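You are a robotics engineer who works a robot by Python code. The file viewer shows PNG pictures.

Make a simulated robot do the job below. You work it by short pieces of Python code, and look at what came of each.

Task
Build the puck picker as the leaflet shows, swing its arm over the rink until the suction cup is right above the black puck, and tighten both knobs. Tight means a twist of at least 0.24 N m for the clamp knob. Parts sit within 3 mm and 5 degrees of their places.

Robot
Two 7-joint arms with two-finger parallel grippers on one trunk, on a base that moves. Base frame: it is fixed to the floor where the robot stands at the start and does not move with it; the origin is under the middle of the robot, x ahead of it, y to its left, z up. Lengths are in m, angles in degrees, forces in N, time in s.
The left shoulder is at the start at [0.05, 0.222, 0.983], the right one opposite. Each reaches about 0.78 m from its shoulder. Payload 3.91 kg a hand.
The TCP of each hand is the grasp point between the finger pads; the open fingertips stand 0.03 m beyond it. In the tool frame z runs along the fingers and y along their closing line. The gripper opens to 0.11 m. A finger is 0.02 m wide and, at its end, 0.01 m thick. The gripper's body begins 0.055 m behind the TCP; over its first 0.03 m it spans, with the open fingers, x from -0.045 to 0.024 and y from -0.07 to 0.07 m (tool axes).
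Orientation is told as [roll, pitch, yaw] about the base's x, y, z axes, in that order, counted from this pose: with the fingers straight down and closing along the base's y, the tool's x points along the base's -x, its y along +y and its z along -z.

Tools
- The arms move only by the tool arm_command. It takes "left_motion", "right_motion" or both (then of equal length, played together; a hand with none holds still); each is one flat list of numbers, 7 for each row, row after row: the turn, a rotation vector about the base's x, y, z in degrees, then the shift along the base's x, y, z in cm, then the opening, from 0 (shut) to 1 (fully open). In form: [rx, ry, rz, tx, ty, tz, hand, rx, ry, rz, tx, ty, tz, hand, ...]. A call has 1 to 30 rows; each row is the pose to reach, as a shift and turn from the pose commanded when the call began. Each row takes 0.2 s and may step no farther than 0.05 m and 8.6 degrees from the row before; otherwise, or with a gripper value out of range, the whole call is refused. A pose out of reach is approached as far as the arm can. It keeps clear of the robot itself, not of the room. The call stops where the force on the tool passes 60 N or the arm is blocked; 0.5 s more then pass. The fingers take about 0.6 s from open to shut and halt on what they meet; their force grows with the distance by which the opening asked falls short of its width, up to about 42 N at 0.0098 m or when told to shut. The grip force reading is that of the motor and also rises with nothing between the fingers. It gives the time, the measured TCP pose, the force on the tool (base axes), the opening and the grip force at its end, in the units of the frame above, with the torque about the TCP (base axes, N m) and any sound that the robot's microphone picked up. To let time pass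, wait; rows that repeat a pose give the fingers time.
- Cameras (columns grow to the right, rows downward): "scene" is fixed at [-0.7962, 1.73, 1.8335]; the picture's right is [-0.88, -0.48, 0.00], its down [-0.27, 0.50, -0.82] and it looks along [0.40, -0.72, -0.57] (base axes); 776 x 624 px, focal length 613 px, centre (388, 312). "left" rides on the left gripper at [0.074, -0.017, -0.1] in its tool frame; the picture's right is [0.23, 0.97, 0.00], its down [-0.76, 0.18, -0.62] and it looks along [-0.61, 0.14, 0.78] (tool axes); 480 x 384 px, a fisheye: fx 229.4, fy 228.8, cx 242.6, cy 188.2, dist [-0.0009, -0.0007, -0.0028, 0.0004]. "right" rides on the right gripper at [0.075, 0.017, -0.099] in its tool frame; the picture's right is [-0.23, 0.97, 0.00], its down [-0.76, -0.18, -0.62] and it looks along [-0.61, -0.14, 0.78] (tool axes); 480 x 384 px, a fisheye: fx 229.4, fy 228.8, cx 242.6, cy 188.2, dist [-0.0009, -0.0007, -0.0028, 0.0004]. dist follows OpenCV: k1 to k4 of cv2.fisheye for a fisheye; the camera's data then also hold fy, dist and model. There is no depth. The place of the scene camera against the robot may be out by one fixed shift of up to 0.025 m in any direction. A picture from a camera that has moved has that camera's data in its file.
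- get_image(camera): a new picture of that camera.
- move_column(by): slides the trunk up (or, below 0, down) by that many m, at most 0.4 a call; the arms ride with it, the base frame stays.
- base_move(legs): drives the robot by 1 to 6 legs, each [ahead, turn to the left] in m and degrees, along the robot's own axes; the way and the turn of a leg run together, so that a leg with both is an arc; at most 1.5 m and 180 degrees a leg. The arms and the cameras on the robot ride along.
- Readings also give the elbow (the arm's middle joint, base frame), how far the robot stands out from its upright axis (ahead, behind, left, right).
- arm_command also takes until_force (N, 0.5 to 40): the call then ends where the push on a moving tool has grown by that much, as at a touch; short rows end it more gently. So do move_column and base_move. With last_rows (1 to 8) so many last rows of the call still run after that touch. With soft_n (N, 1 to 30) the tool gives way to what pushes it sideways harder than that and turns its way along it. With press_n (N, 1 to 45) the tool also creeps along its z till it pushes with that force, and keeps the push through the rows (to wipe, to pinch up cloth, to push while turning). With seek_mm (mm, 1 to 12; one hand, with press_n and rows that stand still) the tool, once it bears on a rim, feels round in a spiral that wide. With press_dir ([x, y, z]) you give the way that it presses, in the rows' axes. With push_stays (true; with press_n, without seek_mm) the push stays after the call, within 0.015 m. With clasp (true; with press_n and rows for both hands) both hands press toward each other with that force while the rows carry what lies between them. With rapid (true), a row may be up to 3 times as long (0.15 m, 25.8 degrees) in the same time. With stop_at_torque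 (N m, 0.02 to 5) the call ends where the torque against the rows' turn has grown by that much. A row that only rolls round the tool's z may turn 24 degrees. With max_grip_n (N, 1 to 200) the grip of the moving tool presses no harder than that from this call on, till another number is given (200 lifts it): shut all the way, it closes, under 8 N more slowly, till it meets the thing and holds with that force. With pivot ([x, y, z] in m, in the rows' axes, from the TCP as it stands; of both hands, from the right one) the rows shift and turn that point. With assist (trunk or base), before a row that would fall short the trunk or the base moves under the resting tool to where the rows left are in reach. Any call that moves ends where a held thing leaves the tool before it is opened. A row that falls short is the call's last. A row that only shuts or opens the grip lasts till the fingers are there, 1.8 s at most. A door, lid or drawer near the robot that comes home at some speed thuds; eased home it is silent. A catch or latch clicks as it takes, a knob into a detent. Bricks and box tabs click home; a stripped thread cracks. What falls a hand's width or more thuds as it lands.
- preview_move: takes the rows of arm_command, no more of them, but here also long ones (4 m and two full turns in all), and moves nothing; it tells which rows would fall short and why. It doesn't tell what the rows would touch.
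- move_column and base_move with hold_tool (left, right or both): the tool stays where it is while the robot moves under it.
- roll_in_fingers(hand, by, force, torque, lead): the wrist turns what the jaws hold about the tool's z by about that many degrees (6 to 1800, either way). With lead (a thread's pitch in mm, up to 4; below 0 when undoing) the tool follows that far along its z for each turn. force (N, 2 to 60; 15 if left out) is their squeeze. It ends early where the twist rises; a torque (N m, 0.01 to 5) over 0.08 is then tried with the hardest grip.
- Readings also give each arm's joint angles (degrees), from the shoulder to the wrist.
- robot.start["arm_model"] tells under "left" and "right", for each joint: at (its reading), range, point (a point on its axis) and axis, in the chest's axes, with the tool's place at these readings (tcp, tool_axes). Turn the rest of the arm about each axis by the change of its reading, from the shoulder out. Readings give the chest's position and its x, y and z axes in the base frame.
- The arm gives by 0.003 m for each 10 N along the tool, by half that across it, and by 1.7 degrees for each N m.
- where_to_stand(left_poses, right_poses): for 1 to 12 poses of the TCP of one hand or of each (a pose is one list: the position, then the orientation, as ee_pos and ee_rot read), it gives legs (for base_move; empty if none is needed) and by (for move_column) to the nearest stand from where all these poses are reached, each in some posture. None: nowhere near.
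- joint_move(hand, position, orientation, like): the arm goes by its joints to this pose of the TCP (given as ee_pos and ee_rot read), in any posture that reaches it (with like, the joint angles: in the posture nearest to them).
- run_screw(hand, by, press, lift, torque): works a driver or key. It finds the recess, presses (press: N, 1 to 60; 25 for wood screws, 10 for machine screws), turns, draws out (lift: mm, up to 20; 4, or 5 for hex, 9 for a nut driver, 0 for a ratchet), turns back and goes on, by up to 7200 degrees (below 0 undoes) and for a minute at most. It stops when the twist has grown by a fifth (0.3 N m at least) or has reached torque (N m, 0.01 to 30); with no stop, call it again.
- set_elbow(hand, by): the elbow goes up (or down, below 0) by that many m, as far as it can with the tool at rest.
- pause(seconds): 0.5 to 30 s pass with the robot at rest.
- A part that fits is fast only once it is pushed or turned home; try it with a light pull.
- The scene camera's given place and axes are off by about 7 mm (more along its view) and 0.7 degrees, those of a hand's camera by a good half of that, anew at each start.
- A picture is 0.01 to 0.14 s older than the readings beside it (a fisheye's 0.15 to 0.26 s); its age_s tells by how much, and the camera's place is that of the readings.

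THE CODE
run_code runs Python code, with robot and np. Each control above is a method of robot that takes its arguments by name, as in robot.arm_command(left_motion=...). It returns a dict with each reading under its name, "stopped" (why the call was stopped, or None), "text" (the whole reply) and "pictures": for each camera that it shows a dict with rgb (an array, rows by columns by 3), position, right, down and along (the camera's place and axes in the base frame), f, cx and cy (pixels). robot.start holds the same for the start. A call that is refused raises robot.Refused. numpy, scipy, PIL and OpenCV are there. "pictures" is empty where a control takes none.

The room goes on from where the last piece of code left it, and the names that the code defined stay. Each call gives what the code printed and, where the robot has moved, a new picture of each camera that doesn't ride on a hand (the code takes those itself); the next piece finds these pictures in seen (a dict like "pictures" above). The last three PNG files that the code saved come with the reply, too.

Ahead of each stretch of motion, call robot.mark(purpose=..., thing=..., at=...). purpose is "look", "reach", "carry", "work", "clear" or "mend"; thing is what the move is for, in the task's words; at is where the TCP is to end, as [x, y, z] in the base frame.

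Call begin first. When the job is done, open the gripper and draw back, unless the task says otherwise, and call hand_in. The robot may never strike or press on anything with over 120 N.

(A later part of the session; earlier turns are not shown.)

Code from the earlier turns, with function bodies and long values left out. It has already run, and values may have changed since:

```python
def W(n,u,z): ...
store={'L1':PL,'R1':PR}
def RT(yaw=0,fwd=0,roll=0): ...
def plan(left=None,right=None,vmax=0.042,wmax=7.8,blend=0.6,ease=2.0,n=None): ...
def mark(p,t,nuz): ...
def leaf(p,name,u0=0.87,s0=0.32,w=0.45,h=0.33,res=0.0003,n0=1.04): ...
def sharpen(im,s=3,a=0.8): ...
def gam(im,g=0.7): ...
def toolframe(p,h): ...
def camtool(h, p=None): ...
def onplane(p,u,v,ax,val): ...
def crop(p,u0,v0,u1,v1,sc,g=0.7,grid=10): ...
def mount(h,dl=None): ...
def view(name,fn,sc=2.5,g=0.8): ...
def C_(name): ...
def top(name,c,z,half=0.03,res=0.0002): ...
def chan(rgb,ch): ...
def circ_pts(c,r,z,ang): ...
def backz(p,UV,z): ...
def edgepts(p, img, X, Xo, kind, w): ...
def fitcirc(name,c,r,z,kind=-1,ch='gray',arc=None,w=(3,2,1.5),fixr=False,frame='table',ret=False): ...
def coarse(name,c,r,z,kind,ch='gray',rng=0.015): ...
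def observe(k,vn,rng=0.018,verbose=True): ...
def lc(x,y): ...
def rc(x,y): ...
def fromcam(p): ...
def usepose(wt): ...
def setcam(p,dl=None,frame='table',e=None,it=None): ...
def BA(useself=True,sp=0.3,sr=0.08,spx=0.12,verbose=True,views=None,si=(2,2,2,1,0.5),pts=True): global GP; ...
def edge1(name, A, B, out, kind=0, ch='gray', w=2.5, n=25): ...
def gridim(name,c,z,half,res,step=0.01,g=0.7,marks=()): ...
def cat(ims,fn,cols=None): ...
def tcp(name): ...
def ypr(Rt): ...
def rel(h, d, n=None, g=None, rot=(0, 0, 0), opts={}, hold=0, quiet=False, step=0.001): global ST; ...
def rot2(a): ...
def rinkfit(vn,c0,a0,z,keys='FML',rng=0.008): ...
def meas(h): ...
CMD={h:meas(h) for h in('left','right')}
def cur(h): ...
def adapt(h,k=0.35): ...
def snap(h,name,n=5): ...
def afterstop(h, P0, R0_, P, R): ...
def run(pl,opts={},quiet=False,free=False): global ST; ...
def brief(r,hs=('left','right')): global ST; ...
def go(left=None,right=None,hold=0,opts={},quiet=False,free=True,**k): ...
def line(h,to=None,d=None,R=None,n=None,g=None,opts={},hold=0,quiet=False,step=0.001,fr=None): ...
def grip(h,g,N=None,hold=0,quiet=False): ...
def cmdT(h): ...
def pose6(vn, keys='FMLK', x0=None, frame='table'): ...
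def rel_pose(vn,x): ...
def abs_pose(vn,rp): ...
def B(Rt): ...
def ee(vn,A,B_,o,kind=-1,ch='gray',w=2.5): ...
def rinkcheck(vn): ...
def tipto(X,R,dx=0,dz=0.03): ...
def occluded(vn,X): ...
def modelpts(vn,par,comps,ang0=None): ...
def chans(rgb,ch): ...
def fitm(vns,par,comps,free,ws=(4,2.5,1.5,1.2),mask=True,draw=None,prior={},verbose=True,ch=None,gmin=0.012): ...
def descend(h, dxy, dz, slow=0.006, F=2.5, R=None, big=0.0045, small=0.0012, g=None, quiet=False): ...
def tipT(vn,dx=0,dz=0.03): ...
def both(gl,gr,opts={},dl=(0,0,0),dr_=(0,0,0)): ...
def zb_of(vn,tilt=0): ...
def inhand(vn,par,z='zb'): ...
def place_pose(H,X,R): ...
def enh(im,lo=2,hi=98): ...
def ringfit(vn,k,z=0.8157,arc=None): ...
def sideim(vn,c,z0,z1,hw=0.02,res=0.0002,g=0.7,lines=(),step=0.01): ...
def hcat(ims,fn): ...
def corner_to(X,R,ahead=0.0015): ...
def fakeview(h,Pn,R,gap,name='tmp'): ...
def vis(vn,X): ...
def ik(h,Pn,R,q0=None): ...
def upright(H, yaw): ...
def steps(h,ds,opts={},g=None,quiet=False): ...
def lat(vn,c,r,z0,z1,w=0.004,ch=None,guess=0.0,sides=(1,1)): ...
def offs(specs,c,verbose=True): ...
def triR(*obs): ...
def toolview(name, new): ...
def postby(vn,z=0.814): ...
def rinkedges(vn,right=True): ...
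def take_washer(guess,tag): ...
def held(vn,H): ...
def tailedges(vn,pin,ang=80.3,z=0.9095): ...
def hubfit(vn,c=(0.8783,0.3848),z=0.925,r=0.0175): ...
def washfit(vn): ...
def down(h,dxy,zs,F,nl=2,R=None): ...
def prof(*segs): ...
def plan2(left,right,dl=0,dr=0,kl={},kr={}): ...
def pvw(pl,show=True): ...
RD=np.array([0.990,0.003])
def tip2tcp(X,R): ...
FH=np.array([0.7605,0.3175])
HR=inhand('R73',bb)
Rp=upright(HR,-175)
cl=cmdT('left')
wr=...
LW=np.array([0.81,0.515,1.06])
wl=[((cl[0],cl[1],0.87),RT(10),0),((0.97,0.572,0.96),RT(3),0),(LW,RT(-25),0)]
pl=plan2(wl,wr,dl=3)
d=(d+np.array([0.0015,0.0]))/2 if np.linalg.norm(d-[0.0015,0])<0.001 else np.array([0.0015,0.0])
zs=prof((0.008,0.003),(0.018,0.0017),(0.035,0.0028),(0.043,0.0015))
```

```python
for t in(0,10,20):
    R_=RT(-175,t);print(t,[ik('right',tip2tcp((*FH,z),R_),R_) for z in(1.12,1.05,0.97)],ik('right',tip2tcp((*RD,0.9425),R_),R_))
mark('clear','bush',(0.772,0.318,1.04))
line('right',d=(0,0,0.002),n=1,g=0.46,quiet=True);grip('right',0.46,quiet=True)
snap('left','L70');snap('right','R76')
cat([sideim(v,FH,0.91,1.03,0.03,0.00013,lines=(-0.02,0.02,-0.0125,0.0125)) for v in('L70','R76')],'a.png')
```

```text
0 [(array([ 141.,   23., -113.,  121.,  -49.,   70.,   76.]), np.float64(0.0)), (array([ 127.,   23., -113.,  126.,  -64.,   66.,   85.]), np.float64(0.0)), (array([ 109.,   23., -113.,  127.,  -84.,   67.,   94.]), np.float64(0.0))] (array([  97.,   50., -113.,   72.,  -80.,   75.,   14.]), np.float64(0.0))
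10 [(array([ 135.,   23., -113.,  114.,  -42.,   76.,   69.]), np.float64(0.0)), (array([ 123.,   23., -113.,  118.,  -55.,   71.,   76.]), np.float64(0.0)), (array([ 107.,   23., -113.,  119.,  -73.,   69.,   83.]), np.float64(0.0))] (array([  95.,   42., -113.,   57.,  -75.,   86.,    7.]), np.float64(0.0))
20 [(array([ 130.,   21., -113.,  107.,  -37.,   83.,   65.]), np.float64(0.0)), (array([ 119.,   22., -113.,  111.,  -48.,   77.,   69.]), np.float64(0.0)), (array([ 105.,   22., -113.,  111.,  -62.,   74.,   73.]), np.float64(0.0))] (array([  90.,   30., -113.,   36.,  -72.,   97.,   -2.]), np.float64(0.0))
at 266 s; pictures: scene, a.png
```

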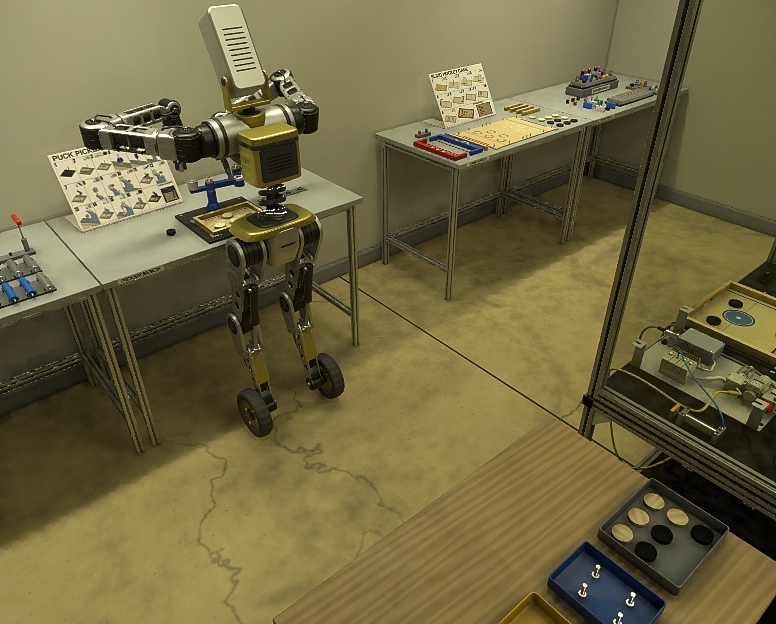

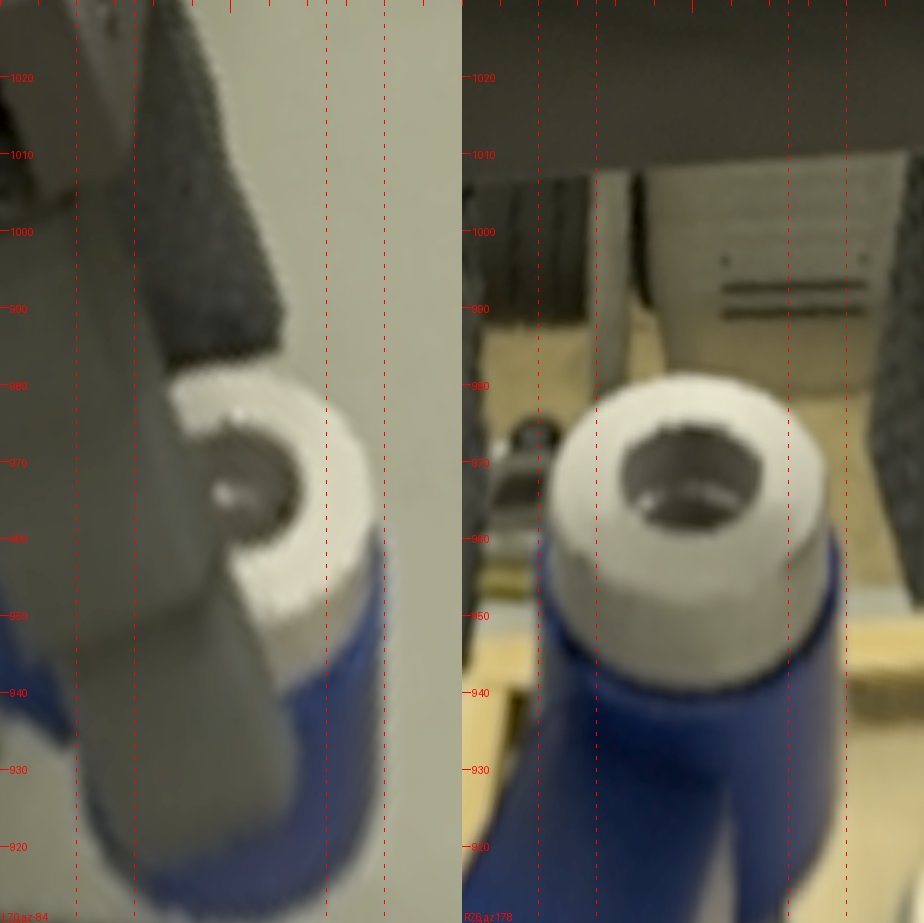

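```python
cr=cmdT('right');Rr=RT(-172)
wr=[((cr[0]+0.005,cr[1],1.025),RT(-175,19),0.46),((0.81,0.26,1.05),RT(-174,14),0.46),((0.96,0.045,1.05),RT(-172,2),0.46),((*RD,1.025),Rr,0.46),((*RD,0.998),Rr,0.46)]
pl=plan(right=wr,vmax=0.036,blend=0.5,ease=2.5)
if pvw(pl,False):
    mark('reach','suction rod',(*RD,0.9725))
    run(pl,free=True);snap('right','R77');snap('left','L71');view('R77','a.png');print(tipT('R77'))
    ROD=[('far','r','zt'),('near','r','zb')]
    D=[];hd=fitm('R77',dict(n=RD[0],u=RD[1],r=0.0135,zt=0.955,zb=0.941),ROD,['n','u','r'],draw=D,ws=(4,2,1.5))
    cat(D+[sideim('R77',RD,0.79,0.99,0.03,0.0002,lines=(-0.0135,0.0135)),gridim('R77',RD,0.955,0.025,0.0001,0.005)],'b.png')
    view('L71','c.png')
```

```text
preview 15 rows: every row is in reach
t 269.8 stopped: None
right nuz [991.7   2.9 998.1] rot [  0.1  -0.2 188.1] cmd [990.6   3.  998. ] [  0.   -0.1 188. ] F [-0.7  1.  -0.7] M [ 0.   -0.01  0.  ] gap 0.051 0.1 q [ 102   50 -115   72  -78   78   10]
[0.9906 0.0014 0.9691]
['R77'] {'n': 989.1, 'u': 0.25, 'r': 13.9} med 0.08 n 44
at 270 s; pictures: scene, a.png, b.png, c.png
```

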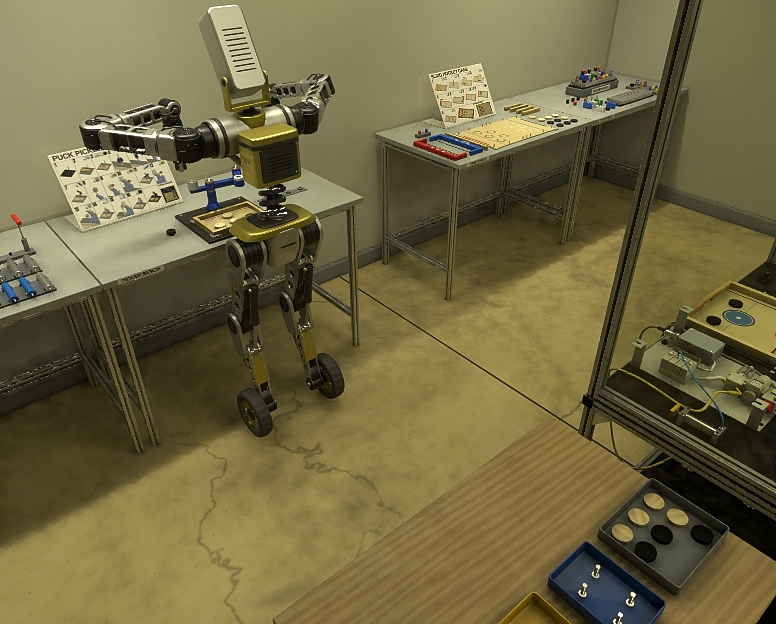

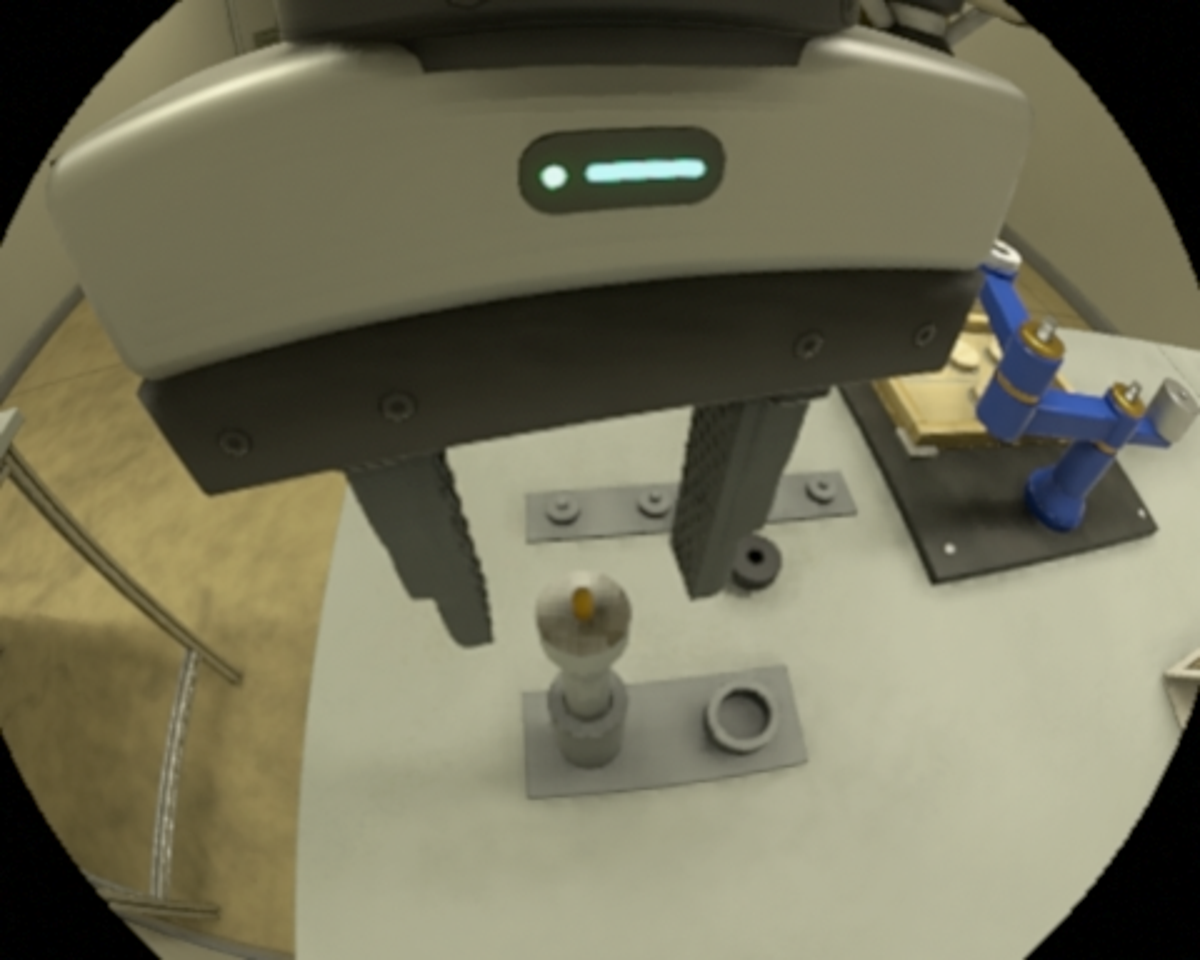

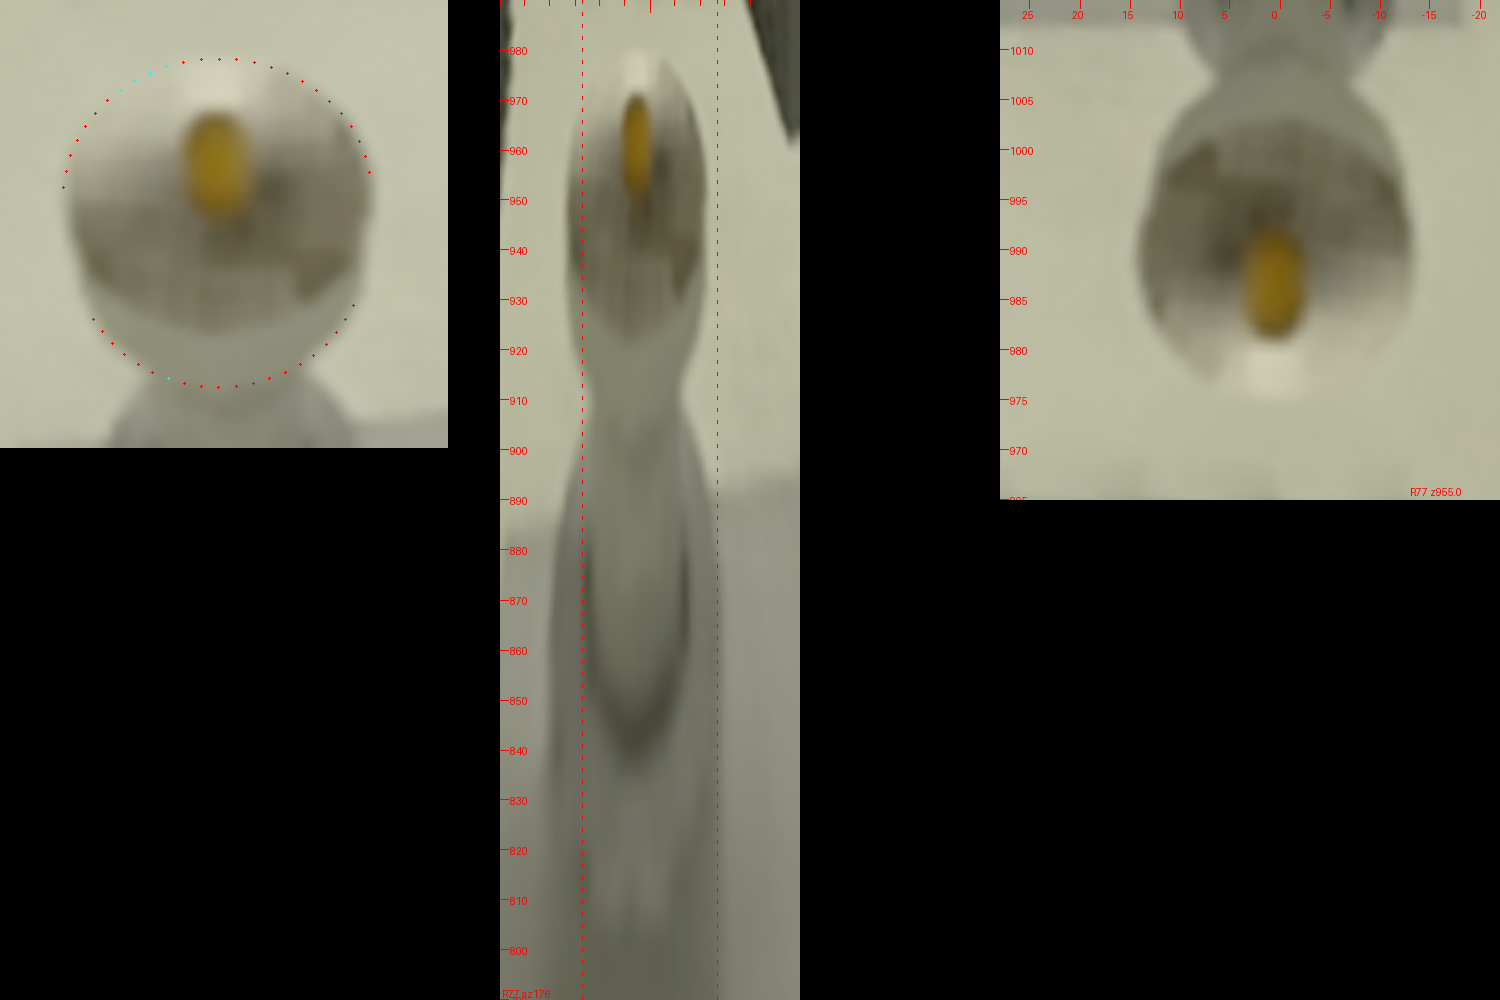

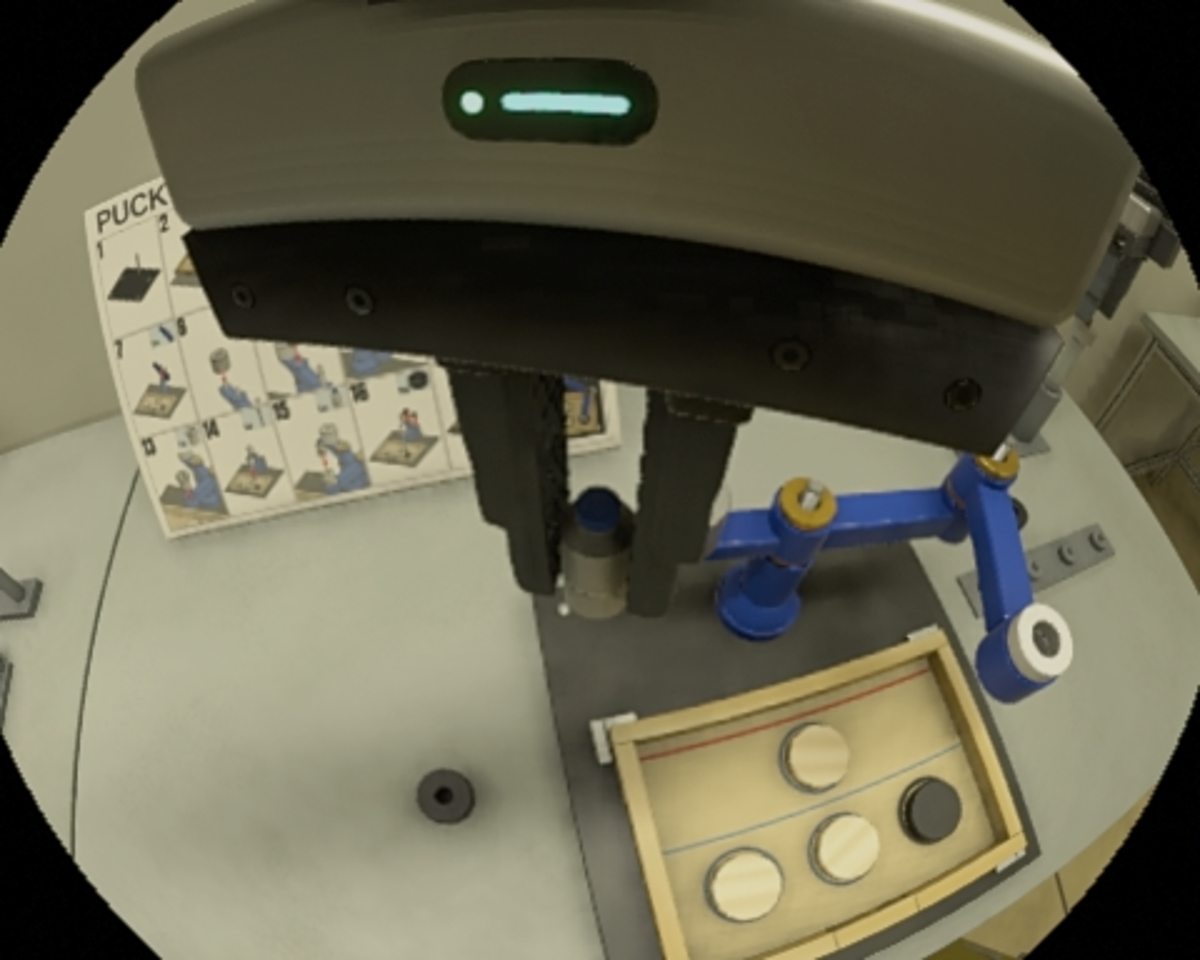

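```python
r=descend('right',(-0.0014,-0.0011),0.0258,slow=0.003)
if not r['stopped']:
    snap('right','R78');r=grip('right',0,28);snap('right','R79');view('R79','a.png');print(tipT('R78'),tipT('R79'))
    D=[]
    for v in('R78','R79'): hd=fitm(v,dict(hd),ROD,['n','u','r'],draw=D,ws=(4,2,1.5))
    cat(D+[sideim('R79',(hd['n'],hd['u']),0.79,0.99,0.03,0.0002,lines=(-0.014,0.014))],'b.png')
```

```text
t 272.1 stopped: None
right nuz [989.3   2.5 972.2] rot [  0.1  -0.2 188.1] cmd [989.2   1.9 972.2] [  0.   -0.1 188. ] F [-0.7  0.7  0.7] M [-0.03 -0.03  0.  ] gap 0.051 0.1 q [  99   50 -116   72  -78   74   11]
t 273.3 stopped: None
right nuz [989.3   2.6 972.7] rot [  0.1  -0.2 188.1] cmd [989.2   1.9 972.2] [  0.   -0.1 188. ] F [-0.   0.4  0.6] M [ 0.03  0.01 -0.01] gap 0.0268 24.7 q [  99   50 -115   72  -78   75   11]
 > left_mean force [-0.15, 0.06, -0.07]
 > right_mean force [0.05, 0.19, 0.1]
[0.9884 0.0019 0.9425] [0.9884 0.0021 0.9429]
['R78'] {'n': 989.0, 'u': 0.79, 'r': 13.73} med 0.11 n 49
['R79'] {'n': 988.33, 'u': 2.19, 'r': 13.92} med 0.08 n 37
at 273 s; pictures: scene, a.png, b.png
```

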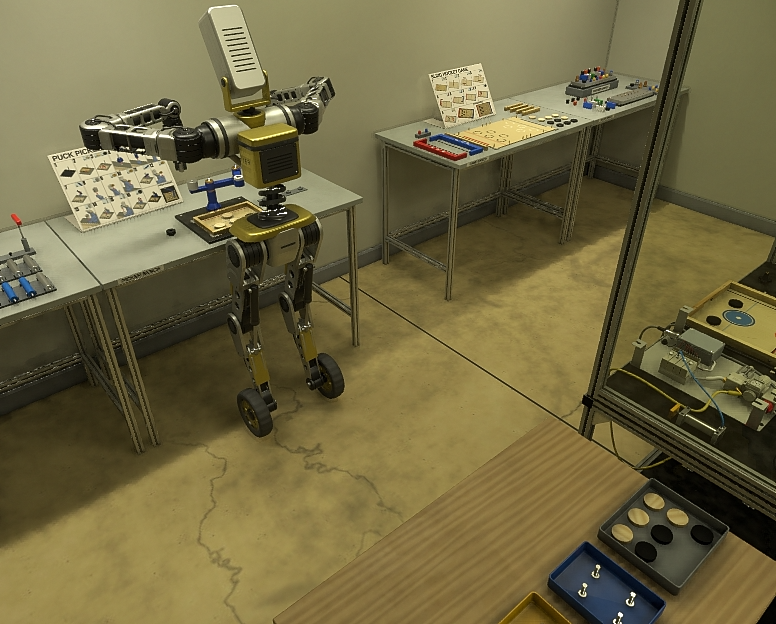

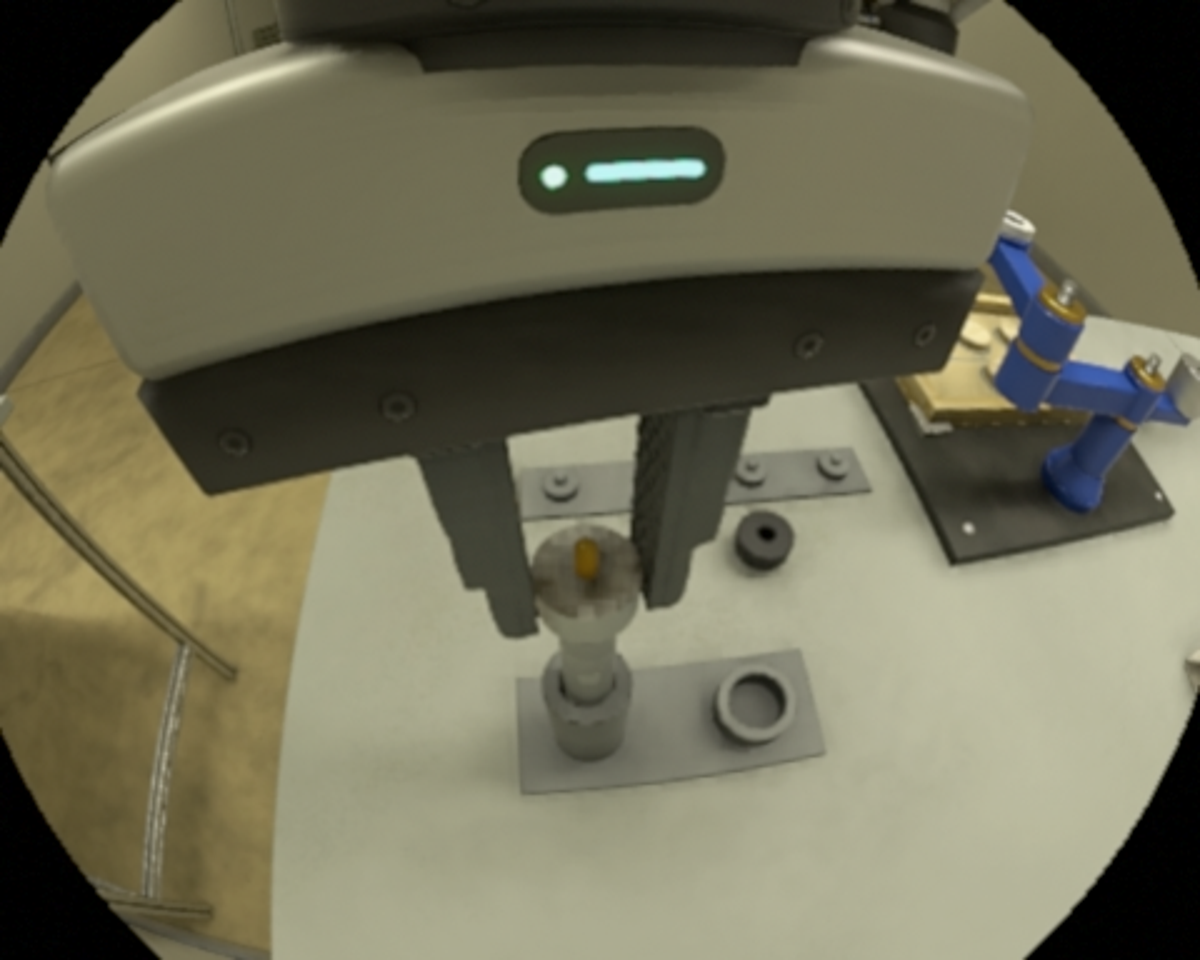

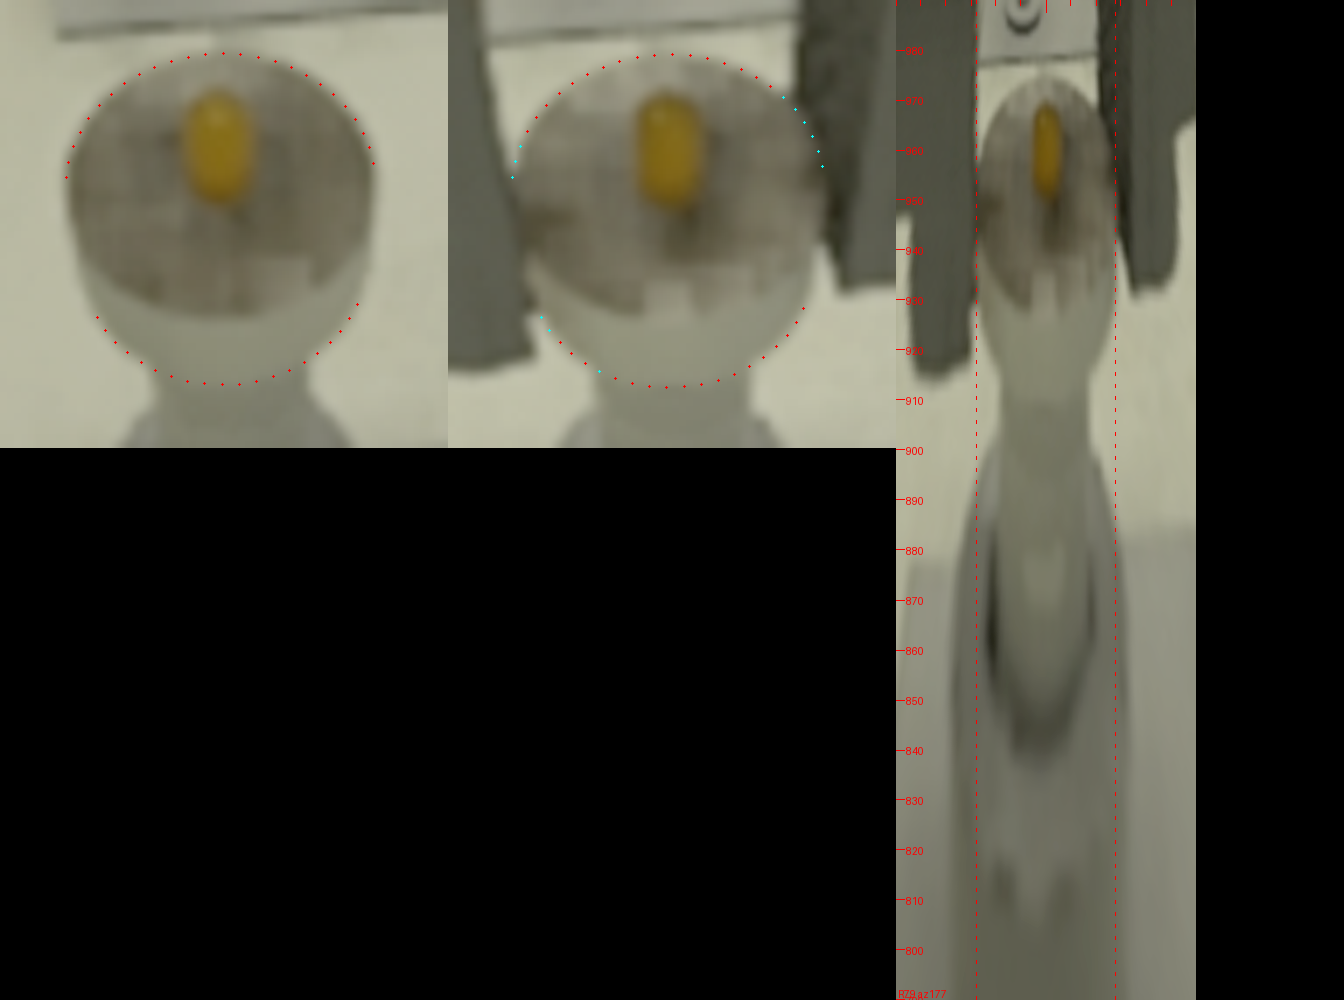

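```python
hd['zz']=0.8035;HR=inhand('R79',hd,'zz');HR=(np.array([0,0,0.1695]),np.array([0,0,-1.]))
Rp=RT(-175);FH=np.array([0.7597,0.3180]);A=place_pose(HR,[*FH,0.981],Rp);print(A)
cr=cmdT('right')
mark('carry','suction rod into the bush',place_pose(HR,[*FH,0.831],Rp))
zs=np.cumsum([0.003,0.006,0.009,0.012,0.012,0.012,0.012,0.012,0.014])
P1=np.array([W(cr[0],cr[1]-0.0007*min(1,z/0.02),cr[2]+z) for z in zs]);save=CMD['right'];CMD['right']=(P1[-1],save[1])
wr=[((cr[0],cr[1]-0.0007,1.085),Rr,0),((0.93,0.09,1.16),Rr,0),((0.785,0.285,1.172),Rp,0),(A,Rp,0)]
p2=plan(right=wr,vmax=0.034,blend=0.5,ease=2.5)['right'];CMD['right']=save
pl={'right':(np.concatenate([P1,p2[0]]),np.concatenate([np.repeat(save[1][None],len(P1),0),p2[1]]),np.zeros(len(P1)+len(p2[0])))}
if pvw(pl):
    run(pl,free=True);snap('right','R80');snap('left','L72');view('R80','a.png');view('L72','b.png')
```

```text
in hand [  0.23  -0.16 169.44] axis [-0.0019  0.0002 -1.    ]
[0.7597 0.318  1.1505]
preview 25 rows: every row is in reach
[[ 989    2  975]
 [ 989    2  981]
 [ 989    1  990]
 [ 989    1 1002]
 [ 989    1 1014]
 [ 989    1 1026]
 [ 989    1 1038]
 [ 989    1 1050]
 [ 989    1 1064]
 [ 988    3 1073]
 [ 983   11 1091]
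 [ 969   31 1110]
 [ 955   53 1128]
 [ 940   74 1146]
 [ 924   97 1159]
 [ 906  122 1162]
 [ 887  148 1164]
 [ 868  173 1165]
 [ 849  199 1167]
 [ 830  224 1168]
 [ 812  249 1170]
 [ 793  275 1170]
 [ 775  298 1163]
 [ 764  313 1154]
 [ 760  318 1150]]
t 278.8 stopped: None
right nuz [ 758.6  318.5 1151.3] rot [ -0.1   0.1 185. ] cmd [ 759.3  318.2 1150.8] [ -0.   0. 185.] F [-0.1  0.4 -1.1] M [-0.03 -0.   -0.02] gap 0.0268 24.6 q [ 129   26 -101  122  -56   79   83]
at 279 s; pictures: scene, a.png, b.png
```

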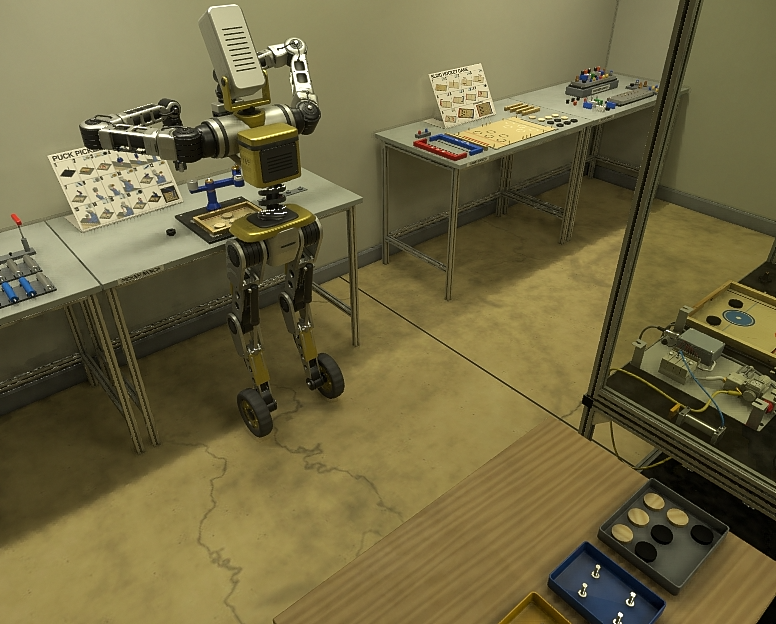

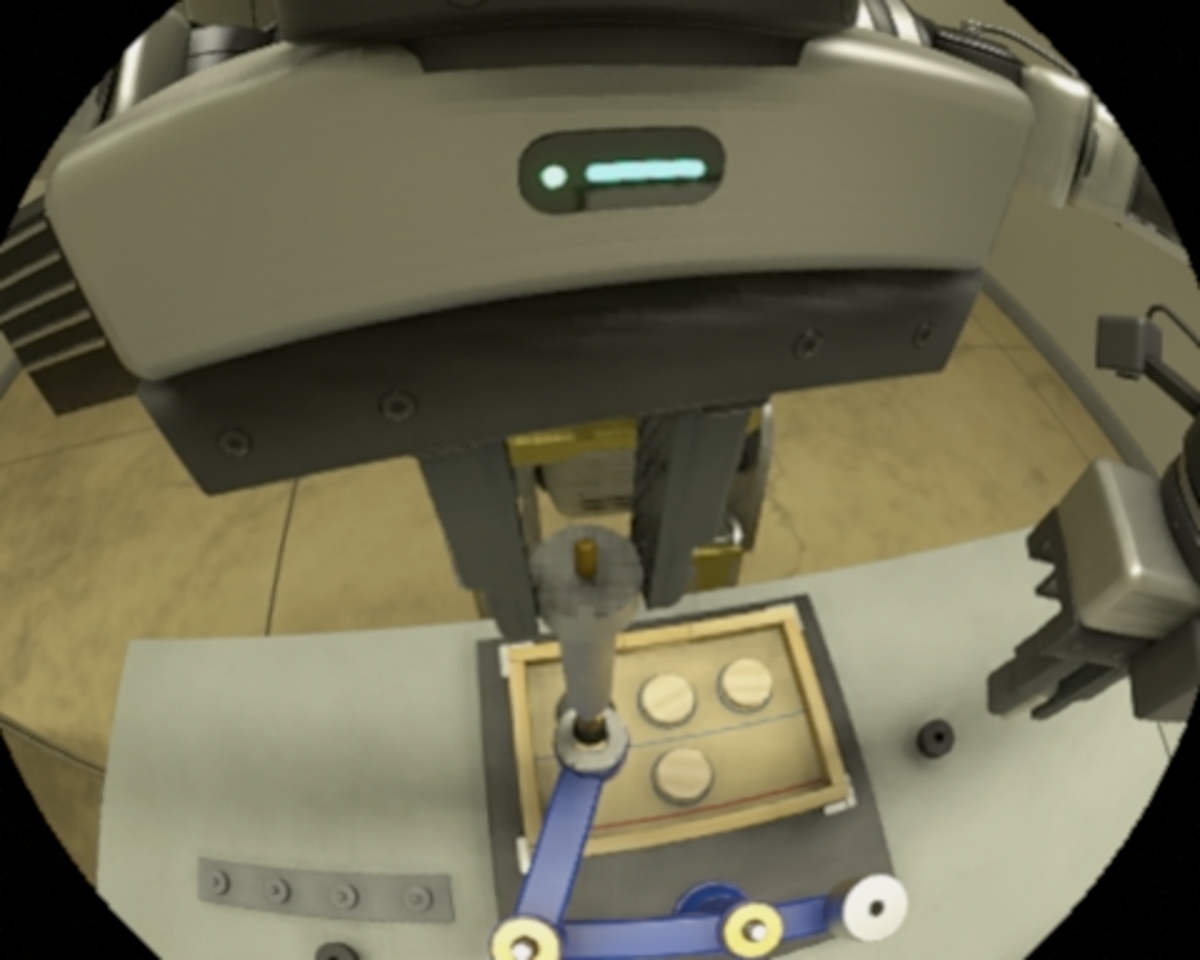

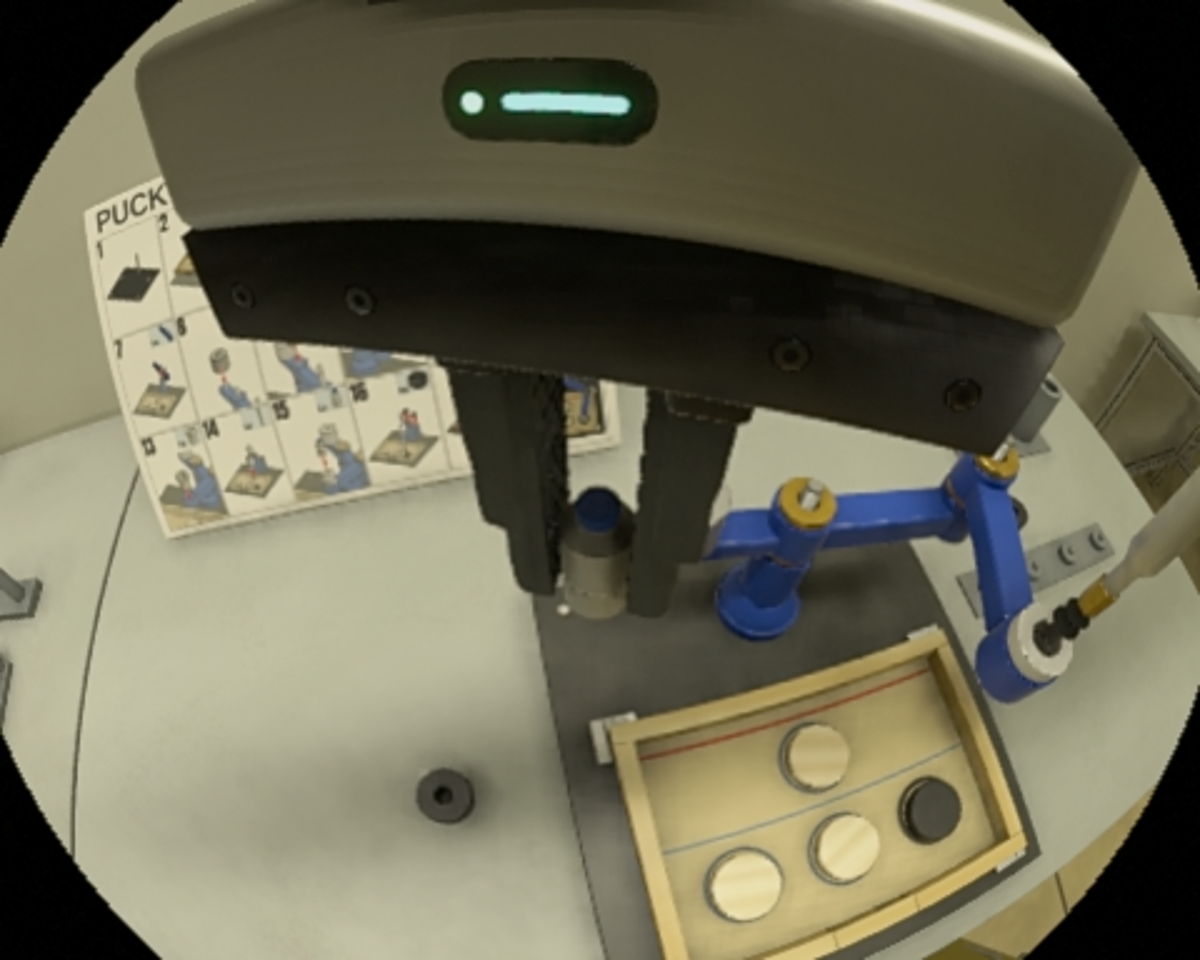

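```python
cat([sideim('L72',FH,0.92,1.08,0.025,0.00016,lines=(-0.018,0.018,-0.0085,0.0085)),sideim('R80',FH,0.88,1.16,0.025,0.00028,lines=(-0.018,0.018,-0.0085,0.0085)),gridim('R80',FH,0.968,0.03,0.0001,0.005)],'a.png')
print(held('R80',HR))
```

```text
[0.7571 0.3184 0.982 ]
at 279 s; pictures: a.png
```

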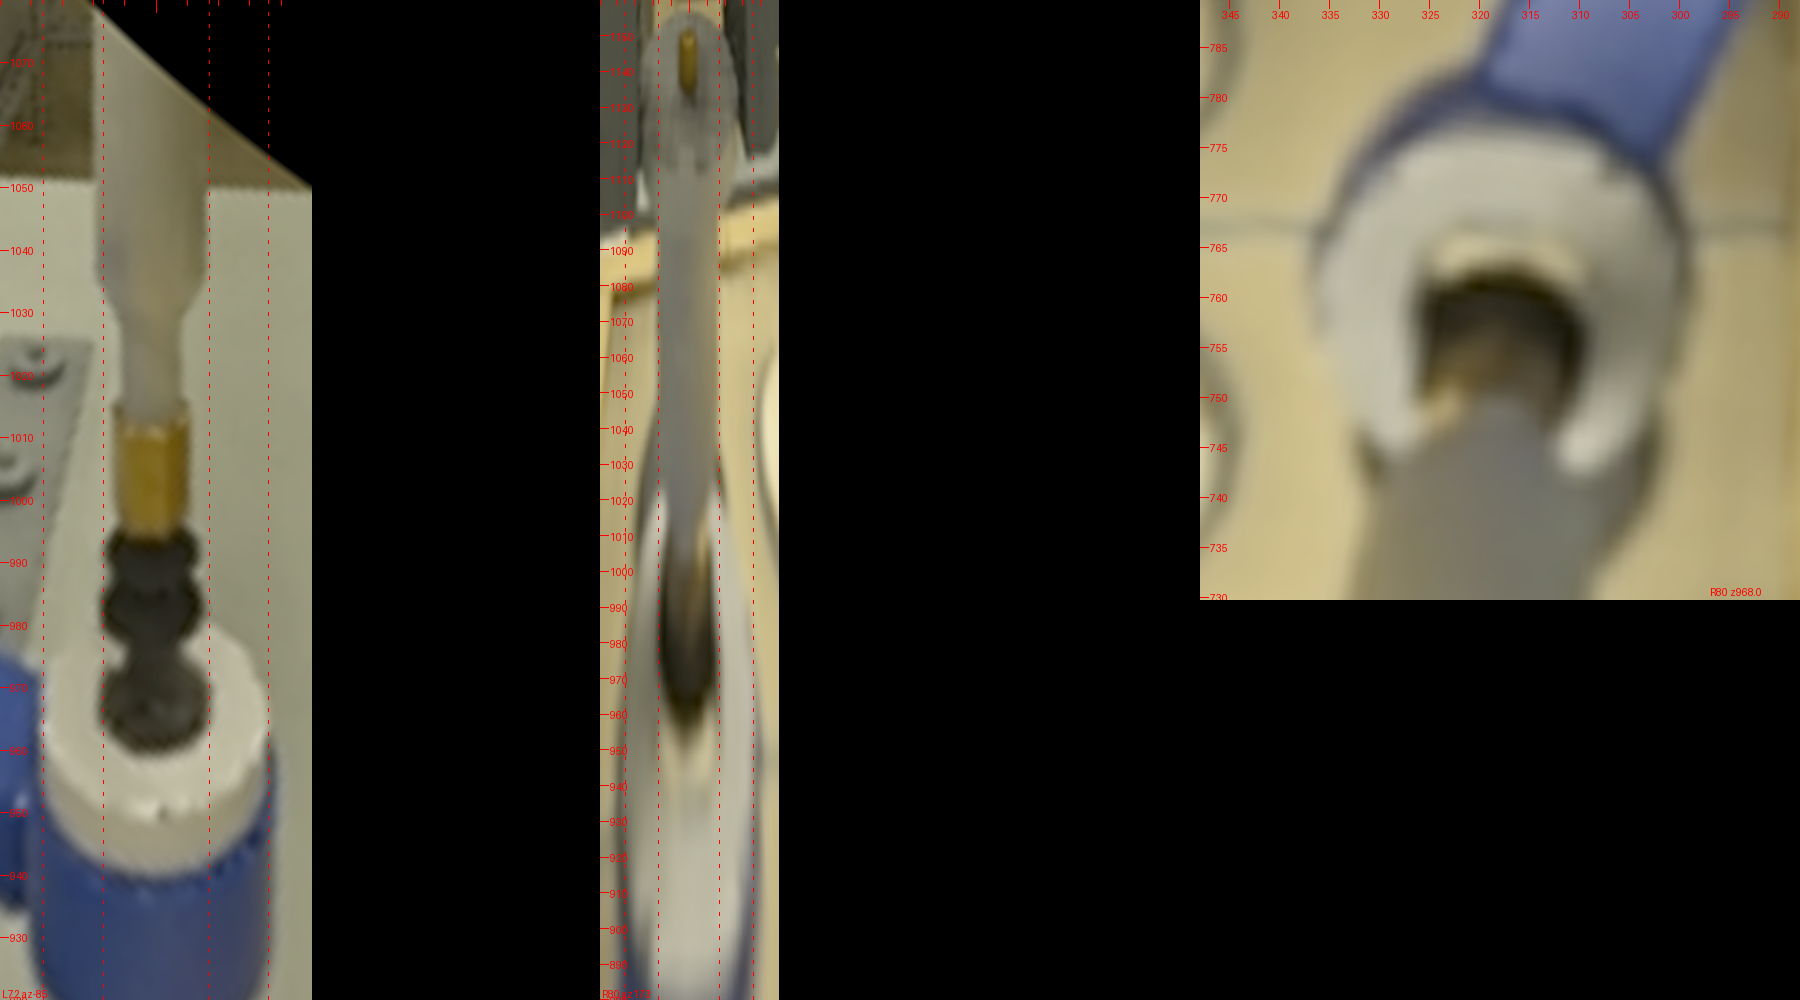

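```python
zs=prof((0.010,0.0034),(0.021,0.0022),(0.061,0.005),(0.073,0.0024),(0.09,0.0045));print(len(zs))
r=down('right',(-0.0007,0.0002),zs,3.5)
if not r['stopped'] and np.linalg.norm(np.array(r['right_force'])-[0,0,-1.1])<2.5:
    zs=prof((0.055,0.005),(0.0645,0.0016));r=down('right',(0,0),zs,5)
snap('right','R81');snap('left','L73');print(held('R81',HR));view('L73','b.png')
cat([sideim('L73',FH,0.80,1.02,0.025,0.0002,lines=(-0.018,0.018,-0.0085,0.0085)),crop(store['R81'],205,70,285,180,8,0.6,0).rotate(180)],'a.png')
```

```text
25
t 284.1 stopped: None
right nuz [ 759.   320.1 1061.3] rot [  0.    0.1 185. ] cmd [ 758.6  318.4 1060.8] [ -0.   0. 185.] F [-0.8  0.1 -0.5] M [-0.01 -0.    0.03] gap 0.0268 23.9 q [ 121   23 -111  127  -70   68   89]
t 287.9 stopped: None
right nuz [759.3 318.1 996.4] rot [ -0.1   0.2 185. ] cmd [758.6 318.4 996.3] [ -0.   0. 185.] F [-0.2  0.   2.3] M [-0.02 -0.05 -0.04] gap 0.0268 24.2 q [ 114   20 -119  127  -82   61   94]
[0.7591 0.3182 0.8275]
at 288 s; pictures: scene, b.png, a.png
```

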